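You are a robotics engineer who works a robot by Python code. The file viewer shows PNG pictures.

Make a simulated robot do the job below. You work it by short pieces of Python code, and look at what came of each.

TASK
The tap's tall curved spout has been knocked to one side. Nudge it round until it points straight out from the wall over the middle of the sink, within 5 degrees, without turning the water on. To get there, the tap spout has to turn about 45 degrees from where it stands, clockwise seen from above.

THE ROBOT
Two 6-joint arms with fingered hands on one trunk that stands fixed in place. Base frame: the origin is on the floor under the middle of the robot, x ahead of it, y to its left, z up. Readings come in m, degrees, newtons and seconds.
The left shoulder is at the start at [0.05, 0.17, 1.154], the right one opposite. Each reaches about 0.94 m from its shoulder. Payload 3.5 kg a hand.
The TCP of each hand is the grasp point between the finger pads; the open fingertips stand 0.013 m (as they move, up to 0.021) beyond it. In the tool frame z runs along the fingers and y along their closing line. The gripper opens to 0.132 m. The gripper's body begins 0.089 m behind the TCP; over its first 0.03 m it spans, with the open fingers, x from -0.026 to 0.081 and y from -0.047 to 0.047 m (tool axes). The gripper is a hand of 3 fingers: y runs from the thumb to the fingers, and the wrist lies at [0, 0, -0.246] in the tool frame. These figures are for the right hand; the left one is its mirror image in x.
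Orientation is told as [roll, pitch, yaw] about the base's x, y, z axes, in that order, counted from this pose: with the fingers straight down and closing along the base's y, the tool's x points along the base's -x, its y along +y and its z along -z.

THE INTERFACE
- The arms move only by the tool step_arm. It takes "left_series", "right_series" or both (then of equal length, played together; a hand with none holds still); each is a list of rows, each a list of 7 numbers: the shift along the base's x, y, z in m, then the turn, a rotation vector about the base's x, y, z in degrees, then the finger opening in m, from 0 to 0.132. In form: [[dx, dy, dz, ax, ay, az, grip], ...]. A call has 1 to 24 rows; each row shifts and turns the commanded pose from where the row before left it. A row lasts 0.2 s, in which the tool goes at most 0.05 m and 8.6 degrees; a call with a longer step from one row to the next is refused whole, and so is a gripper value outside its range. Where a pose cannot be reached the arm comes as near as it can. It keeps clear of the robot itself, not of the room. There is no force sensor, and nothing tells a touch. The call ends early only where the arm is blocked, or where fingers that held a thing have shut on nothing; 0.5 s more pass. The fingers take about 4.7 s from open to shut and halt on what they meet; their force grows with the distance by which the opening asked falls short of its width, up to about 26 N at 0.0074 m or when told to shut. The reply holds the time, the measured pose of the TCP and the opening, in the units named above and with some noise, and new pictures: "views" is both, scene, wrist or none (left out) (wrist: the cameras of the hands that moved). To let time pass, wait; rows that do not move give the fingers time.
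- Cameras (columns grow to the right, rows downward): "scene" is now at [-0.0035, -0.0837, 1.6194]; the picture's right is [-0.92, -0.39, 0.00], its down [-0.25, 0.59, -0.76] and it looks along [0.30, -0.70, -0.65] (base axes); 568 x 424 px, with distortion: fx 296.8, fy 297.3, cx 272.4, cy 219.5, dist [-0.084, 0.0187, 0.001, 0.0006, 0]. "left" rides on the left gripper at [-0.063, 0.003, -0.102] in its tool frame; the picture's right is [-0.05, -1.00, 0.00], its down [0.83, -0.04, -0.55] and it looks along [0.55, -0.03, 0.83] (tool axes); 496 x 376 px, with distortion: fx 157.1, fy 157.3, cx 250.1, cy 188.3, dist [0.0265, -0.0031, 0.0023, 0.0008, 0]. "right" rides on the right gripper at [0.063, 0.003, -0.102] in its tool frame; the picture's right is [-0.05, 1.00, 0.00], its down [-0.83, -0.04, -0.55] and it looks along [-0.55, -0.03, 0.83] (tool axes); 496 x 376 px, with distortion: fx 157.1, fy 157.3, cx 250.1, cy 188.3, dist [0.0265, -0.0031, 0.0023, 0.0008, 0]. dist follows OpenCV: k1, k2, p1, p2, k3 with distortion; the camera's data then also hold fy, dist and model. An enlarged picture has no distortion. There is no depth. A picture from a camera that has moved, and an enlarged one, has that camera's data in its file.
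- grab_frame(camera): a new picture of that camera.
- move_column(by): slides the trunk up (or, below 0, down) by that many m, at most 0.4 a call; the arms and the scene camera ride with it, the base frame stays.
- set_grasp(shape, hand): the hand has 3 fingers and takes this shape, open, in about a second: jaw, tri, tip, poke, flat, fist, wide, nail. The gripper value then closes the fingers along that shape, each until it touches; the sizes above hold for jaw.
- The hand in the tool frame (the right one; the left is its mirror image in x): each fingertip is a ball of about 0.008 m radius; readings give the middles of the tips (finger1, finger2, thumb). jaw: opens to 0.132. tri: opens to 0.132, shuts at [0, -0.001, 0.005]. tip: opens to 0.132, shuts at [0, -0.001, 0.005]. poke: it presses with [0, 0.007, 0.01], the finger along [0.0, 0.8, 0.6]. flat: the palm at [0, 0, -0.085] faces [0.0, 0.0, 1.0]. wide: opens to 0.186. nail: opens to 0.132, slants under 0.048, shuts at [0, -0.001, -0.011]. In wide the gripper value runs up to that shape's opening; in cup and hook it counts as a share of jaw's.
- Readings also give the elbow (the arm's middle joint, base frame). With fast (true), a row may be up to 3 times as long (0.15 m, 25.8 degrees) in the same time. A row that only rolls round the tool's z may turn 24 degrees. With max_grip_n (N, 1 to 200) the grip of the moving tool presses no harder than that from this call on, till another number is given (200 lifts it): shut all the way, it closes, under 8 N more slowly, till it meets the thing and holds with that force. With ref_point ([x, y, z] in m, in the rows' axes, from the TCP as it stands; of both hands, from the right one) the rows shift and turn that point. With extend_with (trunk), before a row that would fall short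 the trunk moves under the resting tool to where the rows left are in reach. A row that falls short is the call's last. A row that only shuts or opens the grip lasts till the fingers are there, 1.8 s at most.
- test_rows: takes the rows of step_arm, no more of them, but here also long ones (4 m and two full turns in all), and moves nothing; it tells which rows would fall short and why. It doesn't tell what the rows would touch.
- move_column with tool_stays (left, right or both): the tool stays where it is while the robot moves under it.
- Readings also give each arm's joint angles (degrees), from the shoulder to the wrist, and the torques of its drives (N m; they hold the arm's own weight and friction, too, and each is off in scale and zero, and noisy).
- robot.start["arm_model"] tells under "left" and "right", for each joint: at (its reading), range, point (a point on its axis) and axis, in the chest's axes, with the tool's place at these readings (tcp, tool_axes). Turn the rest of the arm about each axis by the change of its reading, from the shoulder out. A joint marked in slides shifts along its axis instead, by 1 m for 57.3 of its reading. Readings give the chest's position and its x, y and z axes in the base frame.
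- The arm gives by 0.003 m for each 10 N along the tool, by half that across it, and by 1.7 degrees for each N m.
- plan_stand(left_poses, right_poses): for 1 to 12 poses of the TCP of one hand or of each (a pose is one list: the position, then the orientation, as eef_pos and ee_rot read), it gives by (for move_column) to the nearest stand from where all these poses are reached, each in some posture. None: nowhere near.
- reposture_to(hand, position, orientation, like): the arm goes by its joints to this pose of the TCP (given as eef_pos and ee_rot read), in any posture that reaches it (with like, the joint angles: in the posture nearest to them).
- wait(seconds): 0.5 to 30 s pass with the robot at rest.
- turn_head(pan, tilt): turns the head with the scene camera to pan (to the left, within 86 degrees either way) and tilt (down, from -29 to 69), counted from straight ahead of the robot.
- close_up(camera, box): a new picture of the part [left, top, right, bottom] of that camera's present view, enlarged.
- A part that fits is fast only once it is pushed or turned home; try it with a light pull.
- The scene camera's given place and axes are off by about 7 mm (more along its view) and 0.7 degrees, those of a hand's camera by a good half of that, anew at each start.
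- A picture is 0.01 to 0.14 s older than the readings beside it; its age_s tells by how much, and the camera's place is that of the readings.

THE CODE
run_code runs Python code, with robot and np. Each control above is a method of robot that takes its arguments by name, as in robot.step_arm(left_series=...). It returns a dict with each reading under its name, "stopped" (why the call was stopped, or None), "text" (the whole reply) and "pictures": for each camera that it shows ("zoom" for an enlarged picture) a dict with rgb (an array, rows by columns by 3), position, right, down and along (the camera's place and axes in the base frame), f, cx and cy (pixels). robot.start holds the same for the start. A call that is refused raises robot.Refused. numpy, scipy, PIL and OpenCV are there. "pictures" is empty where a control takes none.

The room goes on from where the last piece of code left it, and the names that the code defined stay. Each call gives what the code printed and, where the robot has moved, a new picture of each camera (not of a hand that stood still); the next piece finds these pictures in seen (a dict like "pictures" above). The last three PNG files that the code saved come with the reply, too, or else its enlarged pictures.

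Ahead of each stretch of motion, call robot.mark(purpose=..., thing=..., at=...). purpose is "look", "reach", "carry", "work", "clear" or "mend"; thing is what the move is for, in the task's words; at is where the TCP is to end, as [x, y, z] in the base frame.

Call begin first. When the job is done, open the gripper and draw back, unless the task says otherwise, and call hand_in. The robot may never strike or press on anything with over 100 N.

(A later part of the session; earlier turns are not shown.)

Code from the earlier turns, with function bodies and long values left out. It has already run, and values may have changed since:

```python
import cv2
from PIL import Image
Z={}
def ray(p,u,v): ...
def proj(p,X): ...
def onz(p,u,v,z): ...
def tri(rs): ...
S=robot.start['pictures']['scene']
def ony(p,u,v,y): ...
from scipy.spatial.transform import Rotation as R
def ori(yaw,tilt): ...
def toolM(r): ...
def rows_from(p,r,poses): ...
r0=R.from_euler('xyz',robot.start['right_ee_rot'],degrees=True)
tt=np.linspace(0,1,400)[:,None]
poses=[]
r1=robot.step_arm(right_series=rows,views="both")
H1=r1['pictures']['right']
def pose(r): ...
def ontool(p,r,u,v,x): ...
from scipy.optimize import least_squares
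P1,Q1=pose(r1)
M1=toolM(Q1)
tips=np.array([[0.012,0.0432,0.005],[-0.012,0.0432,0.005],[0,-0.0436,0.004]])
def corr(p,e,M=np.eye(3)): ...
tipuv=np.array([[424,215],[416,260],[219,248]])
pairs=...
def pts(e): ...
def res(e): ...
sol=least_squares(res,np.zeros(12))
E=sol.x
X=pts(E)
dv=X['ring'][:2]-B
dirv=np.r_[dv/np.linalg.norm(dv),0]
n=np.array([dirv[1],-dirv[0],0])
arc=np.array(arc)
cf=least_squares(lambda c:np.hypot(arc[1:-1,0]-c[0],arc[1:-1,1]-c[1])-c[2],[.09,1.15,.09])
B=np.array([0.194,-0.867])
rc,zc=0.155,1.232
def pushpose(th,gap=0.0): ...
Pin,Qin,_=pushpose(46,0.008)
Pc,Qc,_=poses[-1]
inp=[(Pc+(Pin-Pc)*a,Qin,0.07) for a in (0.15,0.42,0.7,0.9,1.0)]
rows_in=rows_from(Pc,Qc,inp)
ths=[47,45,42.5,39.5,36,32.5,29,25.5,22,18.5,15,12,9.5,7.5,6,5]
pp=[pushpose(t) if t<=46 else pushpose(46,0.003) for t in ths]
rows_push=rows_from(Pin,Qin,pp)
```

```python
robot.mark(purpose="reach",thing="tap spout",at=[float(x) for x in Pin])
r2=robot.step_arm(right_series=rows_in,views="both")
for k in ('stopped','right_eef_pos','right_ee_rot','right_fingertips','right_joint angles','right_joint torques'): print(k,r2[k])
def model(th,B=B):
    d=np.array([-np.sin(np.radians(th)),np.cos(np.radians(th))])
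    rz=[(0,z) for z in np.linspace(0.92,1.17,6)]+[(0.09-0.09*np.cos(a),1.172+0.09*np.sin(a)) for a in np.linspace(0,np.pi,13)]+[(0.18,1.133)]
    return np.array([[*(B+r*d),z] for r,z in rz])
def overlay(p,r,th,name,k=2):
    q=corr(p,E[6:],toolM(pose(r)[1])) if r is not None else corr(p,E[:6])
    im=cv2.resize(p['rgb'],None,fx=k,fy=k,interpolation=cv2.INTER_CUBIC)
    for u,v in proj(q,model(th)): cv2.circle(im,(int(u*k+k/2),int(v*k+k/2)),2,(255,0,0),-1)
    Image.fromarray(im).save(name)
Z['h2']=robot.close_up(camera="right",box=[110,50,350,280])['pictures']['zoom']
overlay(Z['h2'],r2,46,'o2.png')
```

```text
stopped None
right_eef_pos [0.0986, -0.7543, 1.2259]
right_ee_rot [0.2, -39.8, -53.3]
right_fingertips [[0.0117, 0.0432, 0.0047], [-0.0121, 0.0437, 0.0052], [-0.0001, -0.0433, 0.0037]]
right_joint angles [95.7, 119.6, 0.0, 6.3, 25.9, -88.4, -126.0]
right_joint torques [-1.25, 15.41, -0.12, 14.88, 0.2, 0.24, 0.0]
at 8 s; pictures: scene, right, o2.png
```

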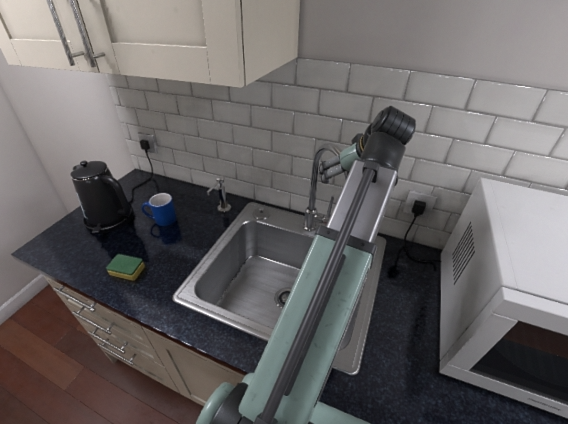

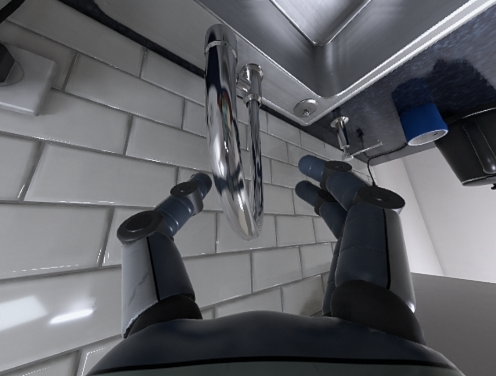

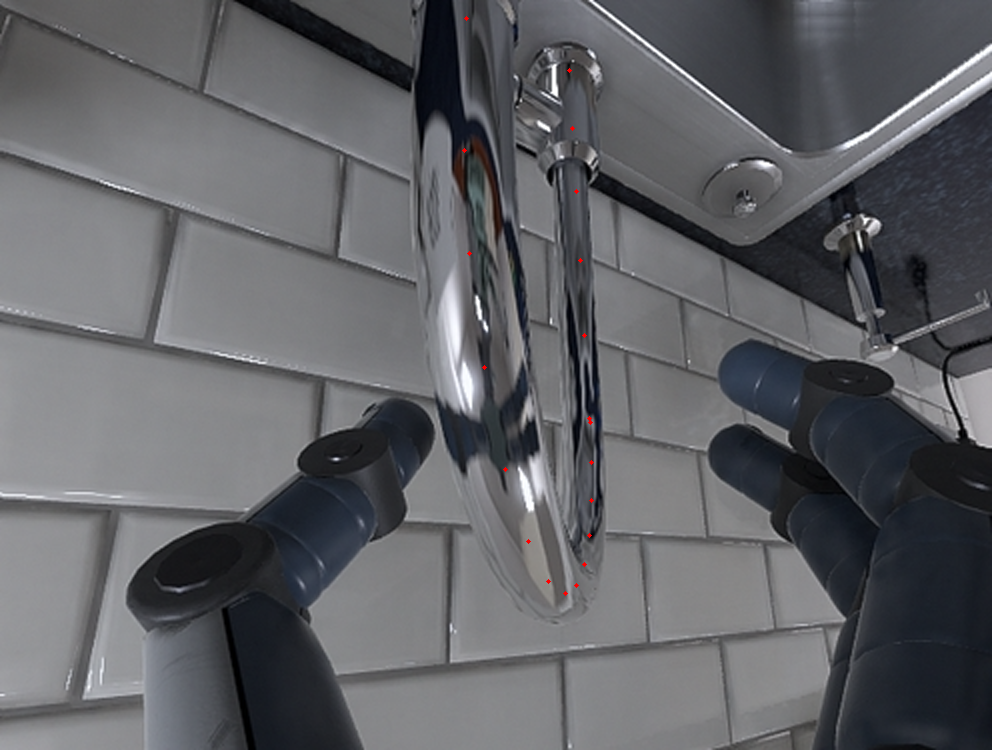

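```python
ths=[47,45,42.5,39.5,36,32.5,29,25.5,22,18.5,15,11.5,8.5,6,4,2.5,1.5]
pp=[pushpose(t) if t<=46 else pushpose(46,0.003) for t in ths]
rows_push=rows_from(Pin,Qin,pp)
robot.mark(purpose="work",thing="tap spout",at=[float(x) for x in pp[-1][0]])
r3=robot.step_arm(right_series=rows_push,views="both")
for k in ('stopped','right_eef_pos','right_ee_rot','right_fingertips','right_joint angles','right_joint torques'): print(k,r3[k])
Z['h3']=robot.close_up(camera="right",box=[110,10,330,260])['pictures']['zoom']
overlay(Z['h3'],r3,1.5,'o3.png')
```

```text
stopped None
right_eef_pos [0.2151, -0.7121, 1.2255]
right_ee_rot [0.3, -39.9, -77.3]
right_fingertips [[0.0117, 0.0432, 0.0047], [-0.0121, 0.0437, 0.0052], [-0.0001, -0.0433, 0.0037]]
right_joint angles [71.6, 122.6, 0.0, 3.8, -3.4, -82.9, -85.2]
right_joint torques [-1.56, 13.83, -0.04, 17.2, -0.11, 0.28, 0.02]
at 12 s; pictures: scene, right, o3.png
```

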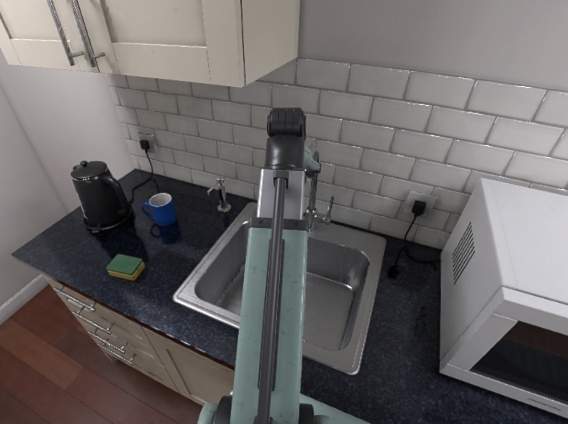

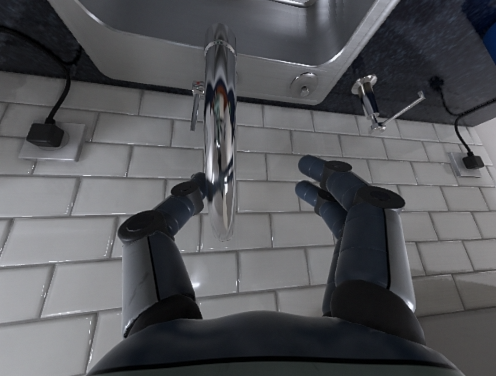

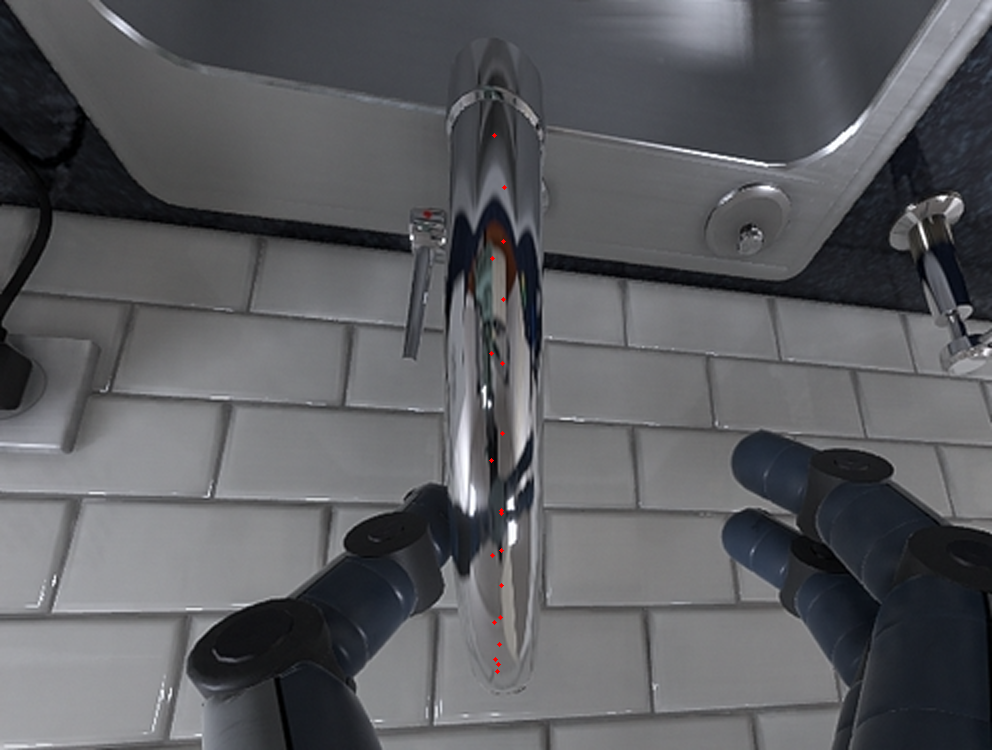

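```python
c3=corr(Z['h3'],E[6:],toolM(pose(r3)[1]));c2=corr(Z['h2'],E[6:],toolM(pose(r2)[1]));c1=corr(Z['h1b'],E[6:],M1);cs=corr(Z['tap'],E[:6])
print('cam',c3['position'])
def f(u,v): return (u/2-.25,v/2-.25)
Bs=tri([ray(c3,*f(513,190)),ray(c2,*f(567,75)),ray(c1,204,140),ray(cs,211,340)]);print('base',Bs)
print('base hand only',tri([ray(c3,*f(513,190)),ray(c2,*f(567,75)),ray(c1,204,140)]))
print('knob',tri([ray(c3,*f(750,243)),ray(c2,*f(744,208)),ray(c1,403,295)]))
print('lever',tri([ray(c3,*f(410,358)),ray(c1,113,322),ray(cs,291,233)]))
for a,b in [((0,492),(730,513)),((100,393),(960,445)),((0,208),(900,313)),((200,65),(770,163))]:
    n=np.cross(ray(c3,*f(*a))[1],ray(c3,*f(*b))[1]);d=np.cross(n,[0,0,1]);print('line yaw',np.degrees(np.arctan(d[1]/d[0])))
ring=onz(c3,*f(496,128),1.133);print('ring',ring)
dv=ring[:2]-Bs[0][:2];print(np.linalg.norm(dv),np.degrees(np.arctan2(-dv[0],dv[1])))
```

```text
cam [ 0.1907 -0.5972  1.2647]
base (array([ 0.1985, -0.873 ,  0.9142]), [np.float64(0.0024919790605147417), np.float64(0.0011166781273342786), np.float64(0.0025251675599687177), np.float64(0.002736113303542442)])
base hand only (array([ 0.2008, -0.8755,  0.9094]), [np.float64(0.0009422354074847557), np.float64(0.0014534949325454415), np.float64(0.0021425060897774235)])
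knob (array([ 0.3928, -0.876 ,  0.9336]), [np.float64(0.0013932766584368696), np.float64(0.0009934333336502192), np.float64(0.001691333817154926)])
lever (array([ 0.1346, -0.8802,  1.0646]), [np.float64(0.0022775197854974956), np.float64(0.0012615707199919103), np.float64(0.0017897374371117101)])
line yaw -1.445616684902389
line yaw -0.7230572763568558
line yaw -0.3988029785785108
line yaw -0.22120001347381066
ring [ 0.1898 -0.6853  1.133 ]
0.18782935156227937 2.646353008505514
at 12 s; pictures: none, as the robot has not moved
```

```python
pp2=[pushpose(t) for t in (0.3,-0.9,-1.7)]
robot.mark(purpose="work",thing="tap spout",at=[float(x) for x in pp2[-1][0]])
r4=robot.step_arm(right_series=rows_from(*pp[-1][:2],pp2),views="wrist")
for k in ('stopped','right_eef_pos','right_ee_rot','right_joint angles'): print(k,r4[k])
Z['h4']=robot.close_up(camera="right",box=[110,10,330,260])['pictures']['zoom']
Image.fromarray(cv2.resize(Z['h4']['rgb'],None,fx=2,fy=2,interpolation=cv2.INTER_CUBIC)).save('o4.png')
c4=corr(Z['h4'],E[6:],toolM(pose(r4)[1]))
print(proj(c4,[[0.2,-0.874,0.912],[0.2,-0.686,1.133]])*2)
```

```text
stopped None
right_eef_pos [0.2227, -0.714, 1.2264]
right_ee_rot [0.4, -39.7, -79.1]
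right_joint angles [70.0, 122.4, 0.0, 4.0, -5.4, -82.9, -82.3]
[[509.5537 188.6248]
 [508.9246 132.2241]]
at 13 s; pictures: scene, right, o4.png
```

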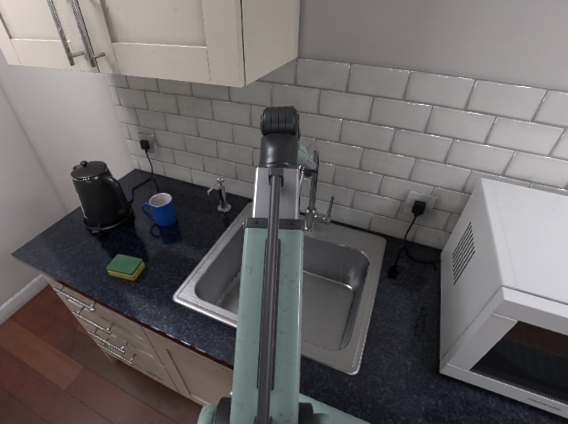

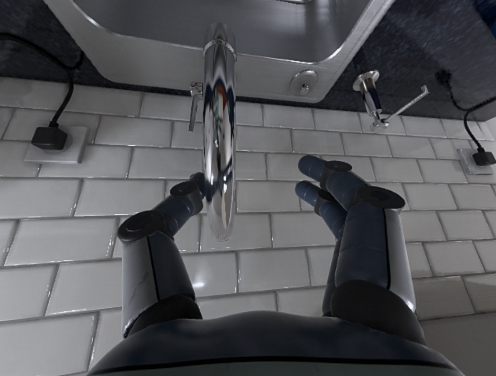

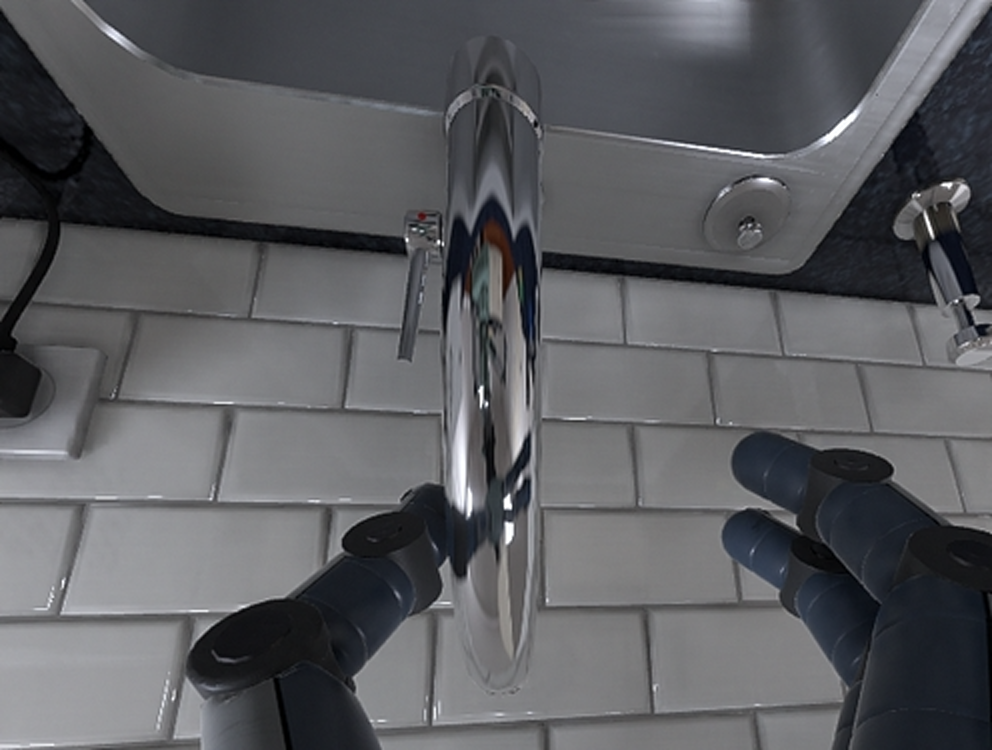

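```python
ring=onz(c4,*f(494,128),1.133);dv=ring[:2]-np.array([0.1995,-0.874]);print(ring,np.degrees(np.arctan2(-dv[0],dv[1])))
Pe,Qe,_=pp2[-1]
Ps=np.array([Pe,[0.180,-0.660,1.285],[0.24,-0.60,1.27],[0.32,-0.56,1.245]])
C=(1-tt)**3*Ps[0]+3*(1-tt)**2*tt*Ps[1]+3*(1-tt)*tt**2*Ps[2]+tt**3*Ps[3]
L=np.r_[0,np.cumsum(np.linalg.norm(np.diff(C,axis=0),axis=1))]
w=np.array([.3,.55,.8,1,1,1,1,1,.85,.6,.3]);s=np.cumsum(w)/w.sum()
out=[];mm=model(1,np.array([0.1995,-0.868]));mm=np.concatenate([np.linspace(a,b,8) for a,b in zip(mm[:-1],mm[1:])])
y0=-78+25*-1.7/46
for i,si in enumerate(s):
    P=np.array([np.interp(si*L[-1],L,C[:,j]) for j in range(3)]);Q=ori(y0+(-62-y0)*si,40-17*si);M=toolM(Q)
    out.append((P,Q,0.07+0.062*(i+1)/11))
    W=P-0.246*M[:,2]
    print(P,W,'cab',round(np.linalg.norm([max(0,0.29-W[0]),max(0,W[1]+0.62),max(0,1.44-W[2])]),3),[round(float(np.linalg.norm(mm-(P+M@t),axis=1).min()-0.02),3) for t in list(tips)+[np.array([0,-0.044,-0.012])]])
rows_out=rows_from(Pe,Qe,out);rows_out[-1][6]=0.132
t=robot.test_rows(right_series=rows_out)['text'];print(t)
if 'every row is in reach' in t:
    robot.mark(purpose="clear",thing="tap spout",at=[0.32,-0.56,1.245])
    r5=robot.step_arm(right_series=rows_out,views="both")
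    for k in ('stopped','right_eef_pos','right_ee_rot','right_grip_width'): print(k,r5[k])
    Z['end']=robot.close_up(camera="scene",box=[240,135,370,265])['pictures']['zoom']
    overlay(Z['end'],None,0,'end.png')
```

```text
[ 0.1962 -0.6854  1.133 ] 1.0110804660462236
[ 0.2198 -0.7089  1.2296] [ 0.1882 -0.556   1.4197] cab 0.122 [0.045, 0.048, 0.002, 0.002]
[ 0.2141 -0.6992  1.2389] [ 0.1804 -0.5505  1.432 ] cab 0.13 [0.042, 0.044, 0.005, 0.013]
[ 0.2093 -0.6826  1.2512] [ 0.1727 -0.5403  1.4485] cab 0.142 [0.047, 0.048, 0.017, 0.029]
[ 0.2114 -0.6587  1.2623] [ 0.1719 -0.5246  1.4647] cab 0.152 [0.068, 0.066, 0.034, 0.048]
[ 0.2229 -0.6353  1.2666] [ 0.181  -0.5095  1.4738] cab 0.155 [0.094, 0.09, 0.049, 0.063]
[ 0.2399 -0.6149  1.2659] [ 0.1962 -0.4976  1.4776] cab 0.154 [0.12, 0.115, 0.062, 0.076]
[ 0.2597 -0.5975  1.2621] [ 0.2147 -0.4888  1.4782] cab 0.151 [0.144, 0.139, 0.077, 0.089]
[ 0.2809 -0.5823  1.2567] [ 0.2353 -0.4823  1.4768] cab 0.148 [0.168, 0.163, 0.094, 0.103]
[ 0.2996 -0.5709  1.2513] [ 0.254  -0.4782  1.4745] cab 0.146 [0.187, 0.183, 0.109, 0.117]
[ 0.3131 -0.5635  1.2471] [ 0.2678 -0.476   1.4725] cab 0.146 [0.201, 0.197, 0.121, 0.128]
[ 0.32  -0.56   1.245] [ 0.2749 -0.4751  1.4714] cab 0.146 [0.208, 0.204, 0.126, 0.133]
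every row is in reach
right fingertips at the last pose, as now bent (base frame): [[0.353, -0.531, 1.237], [0.364, -0.551, 1.247], [0.282, -0.582, 1.242]]
stopped None
right_eef_pos [0.3192, -0.561, 1.2465]
right_ee_rot [-0.1, -22.8, -61.9]
right_grip_width 0.1318
at 16 s; pictures: scene, right, end.png
```

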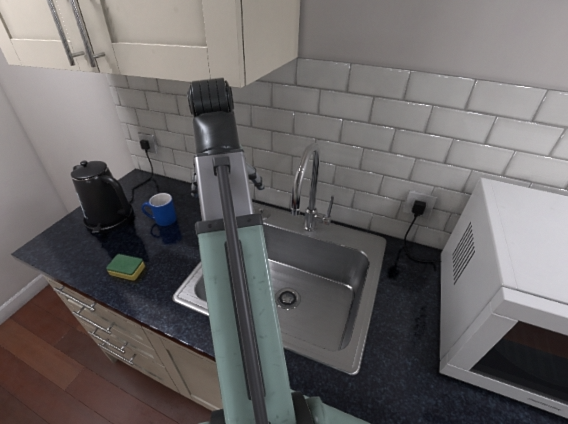

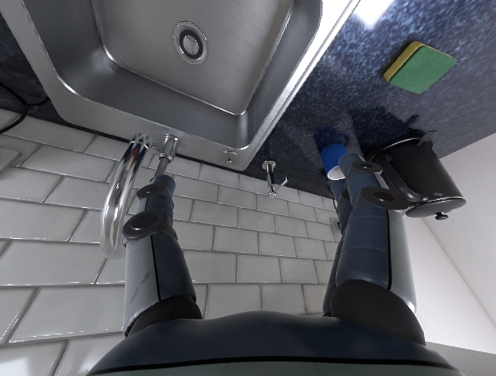

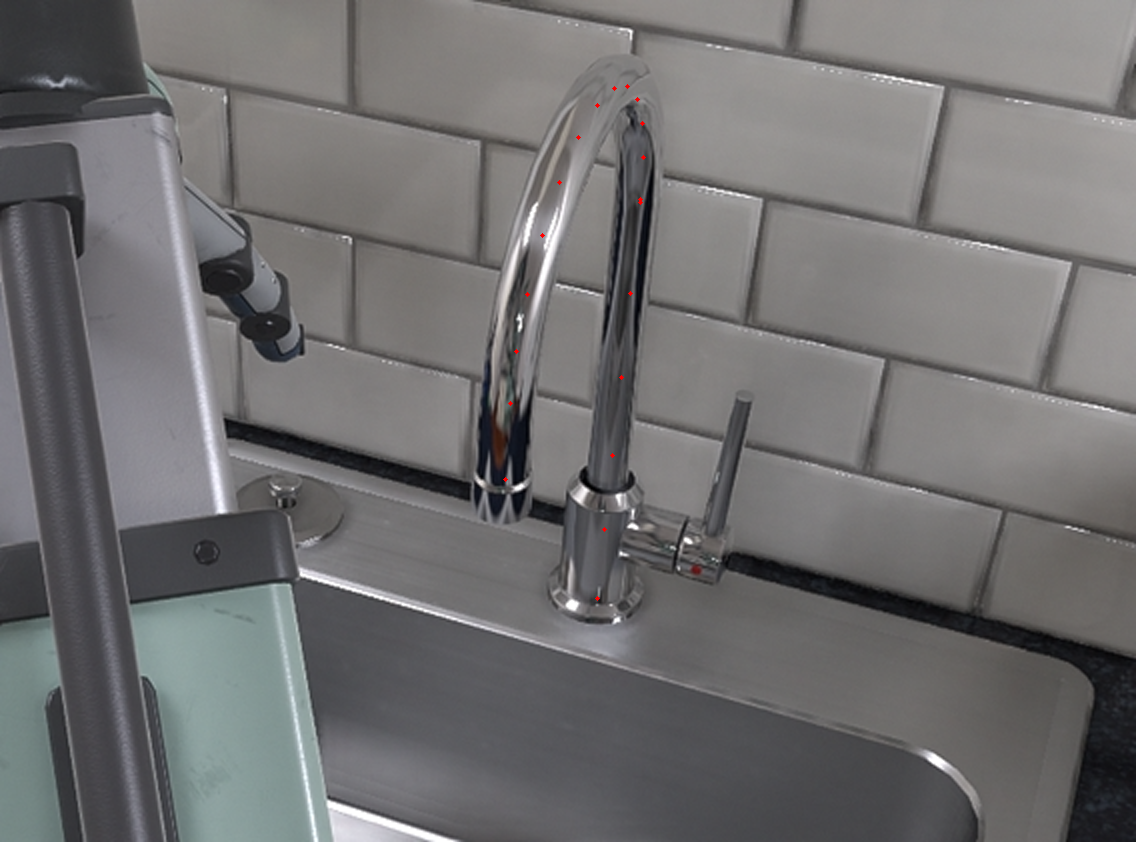

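Request:
hand_in()

```text
Handed in.
```

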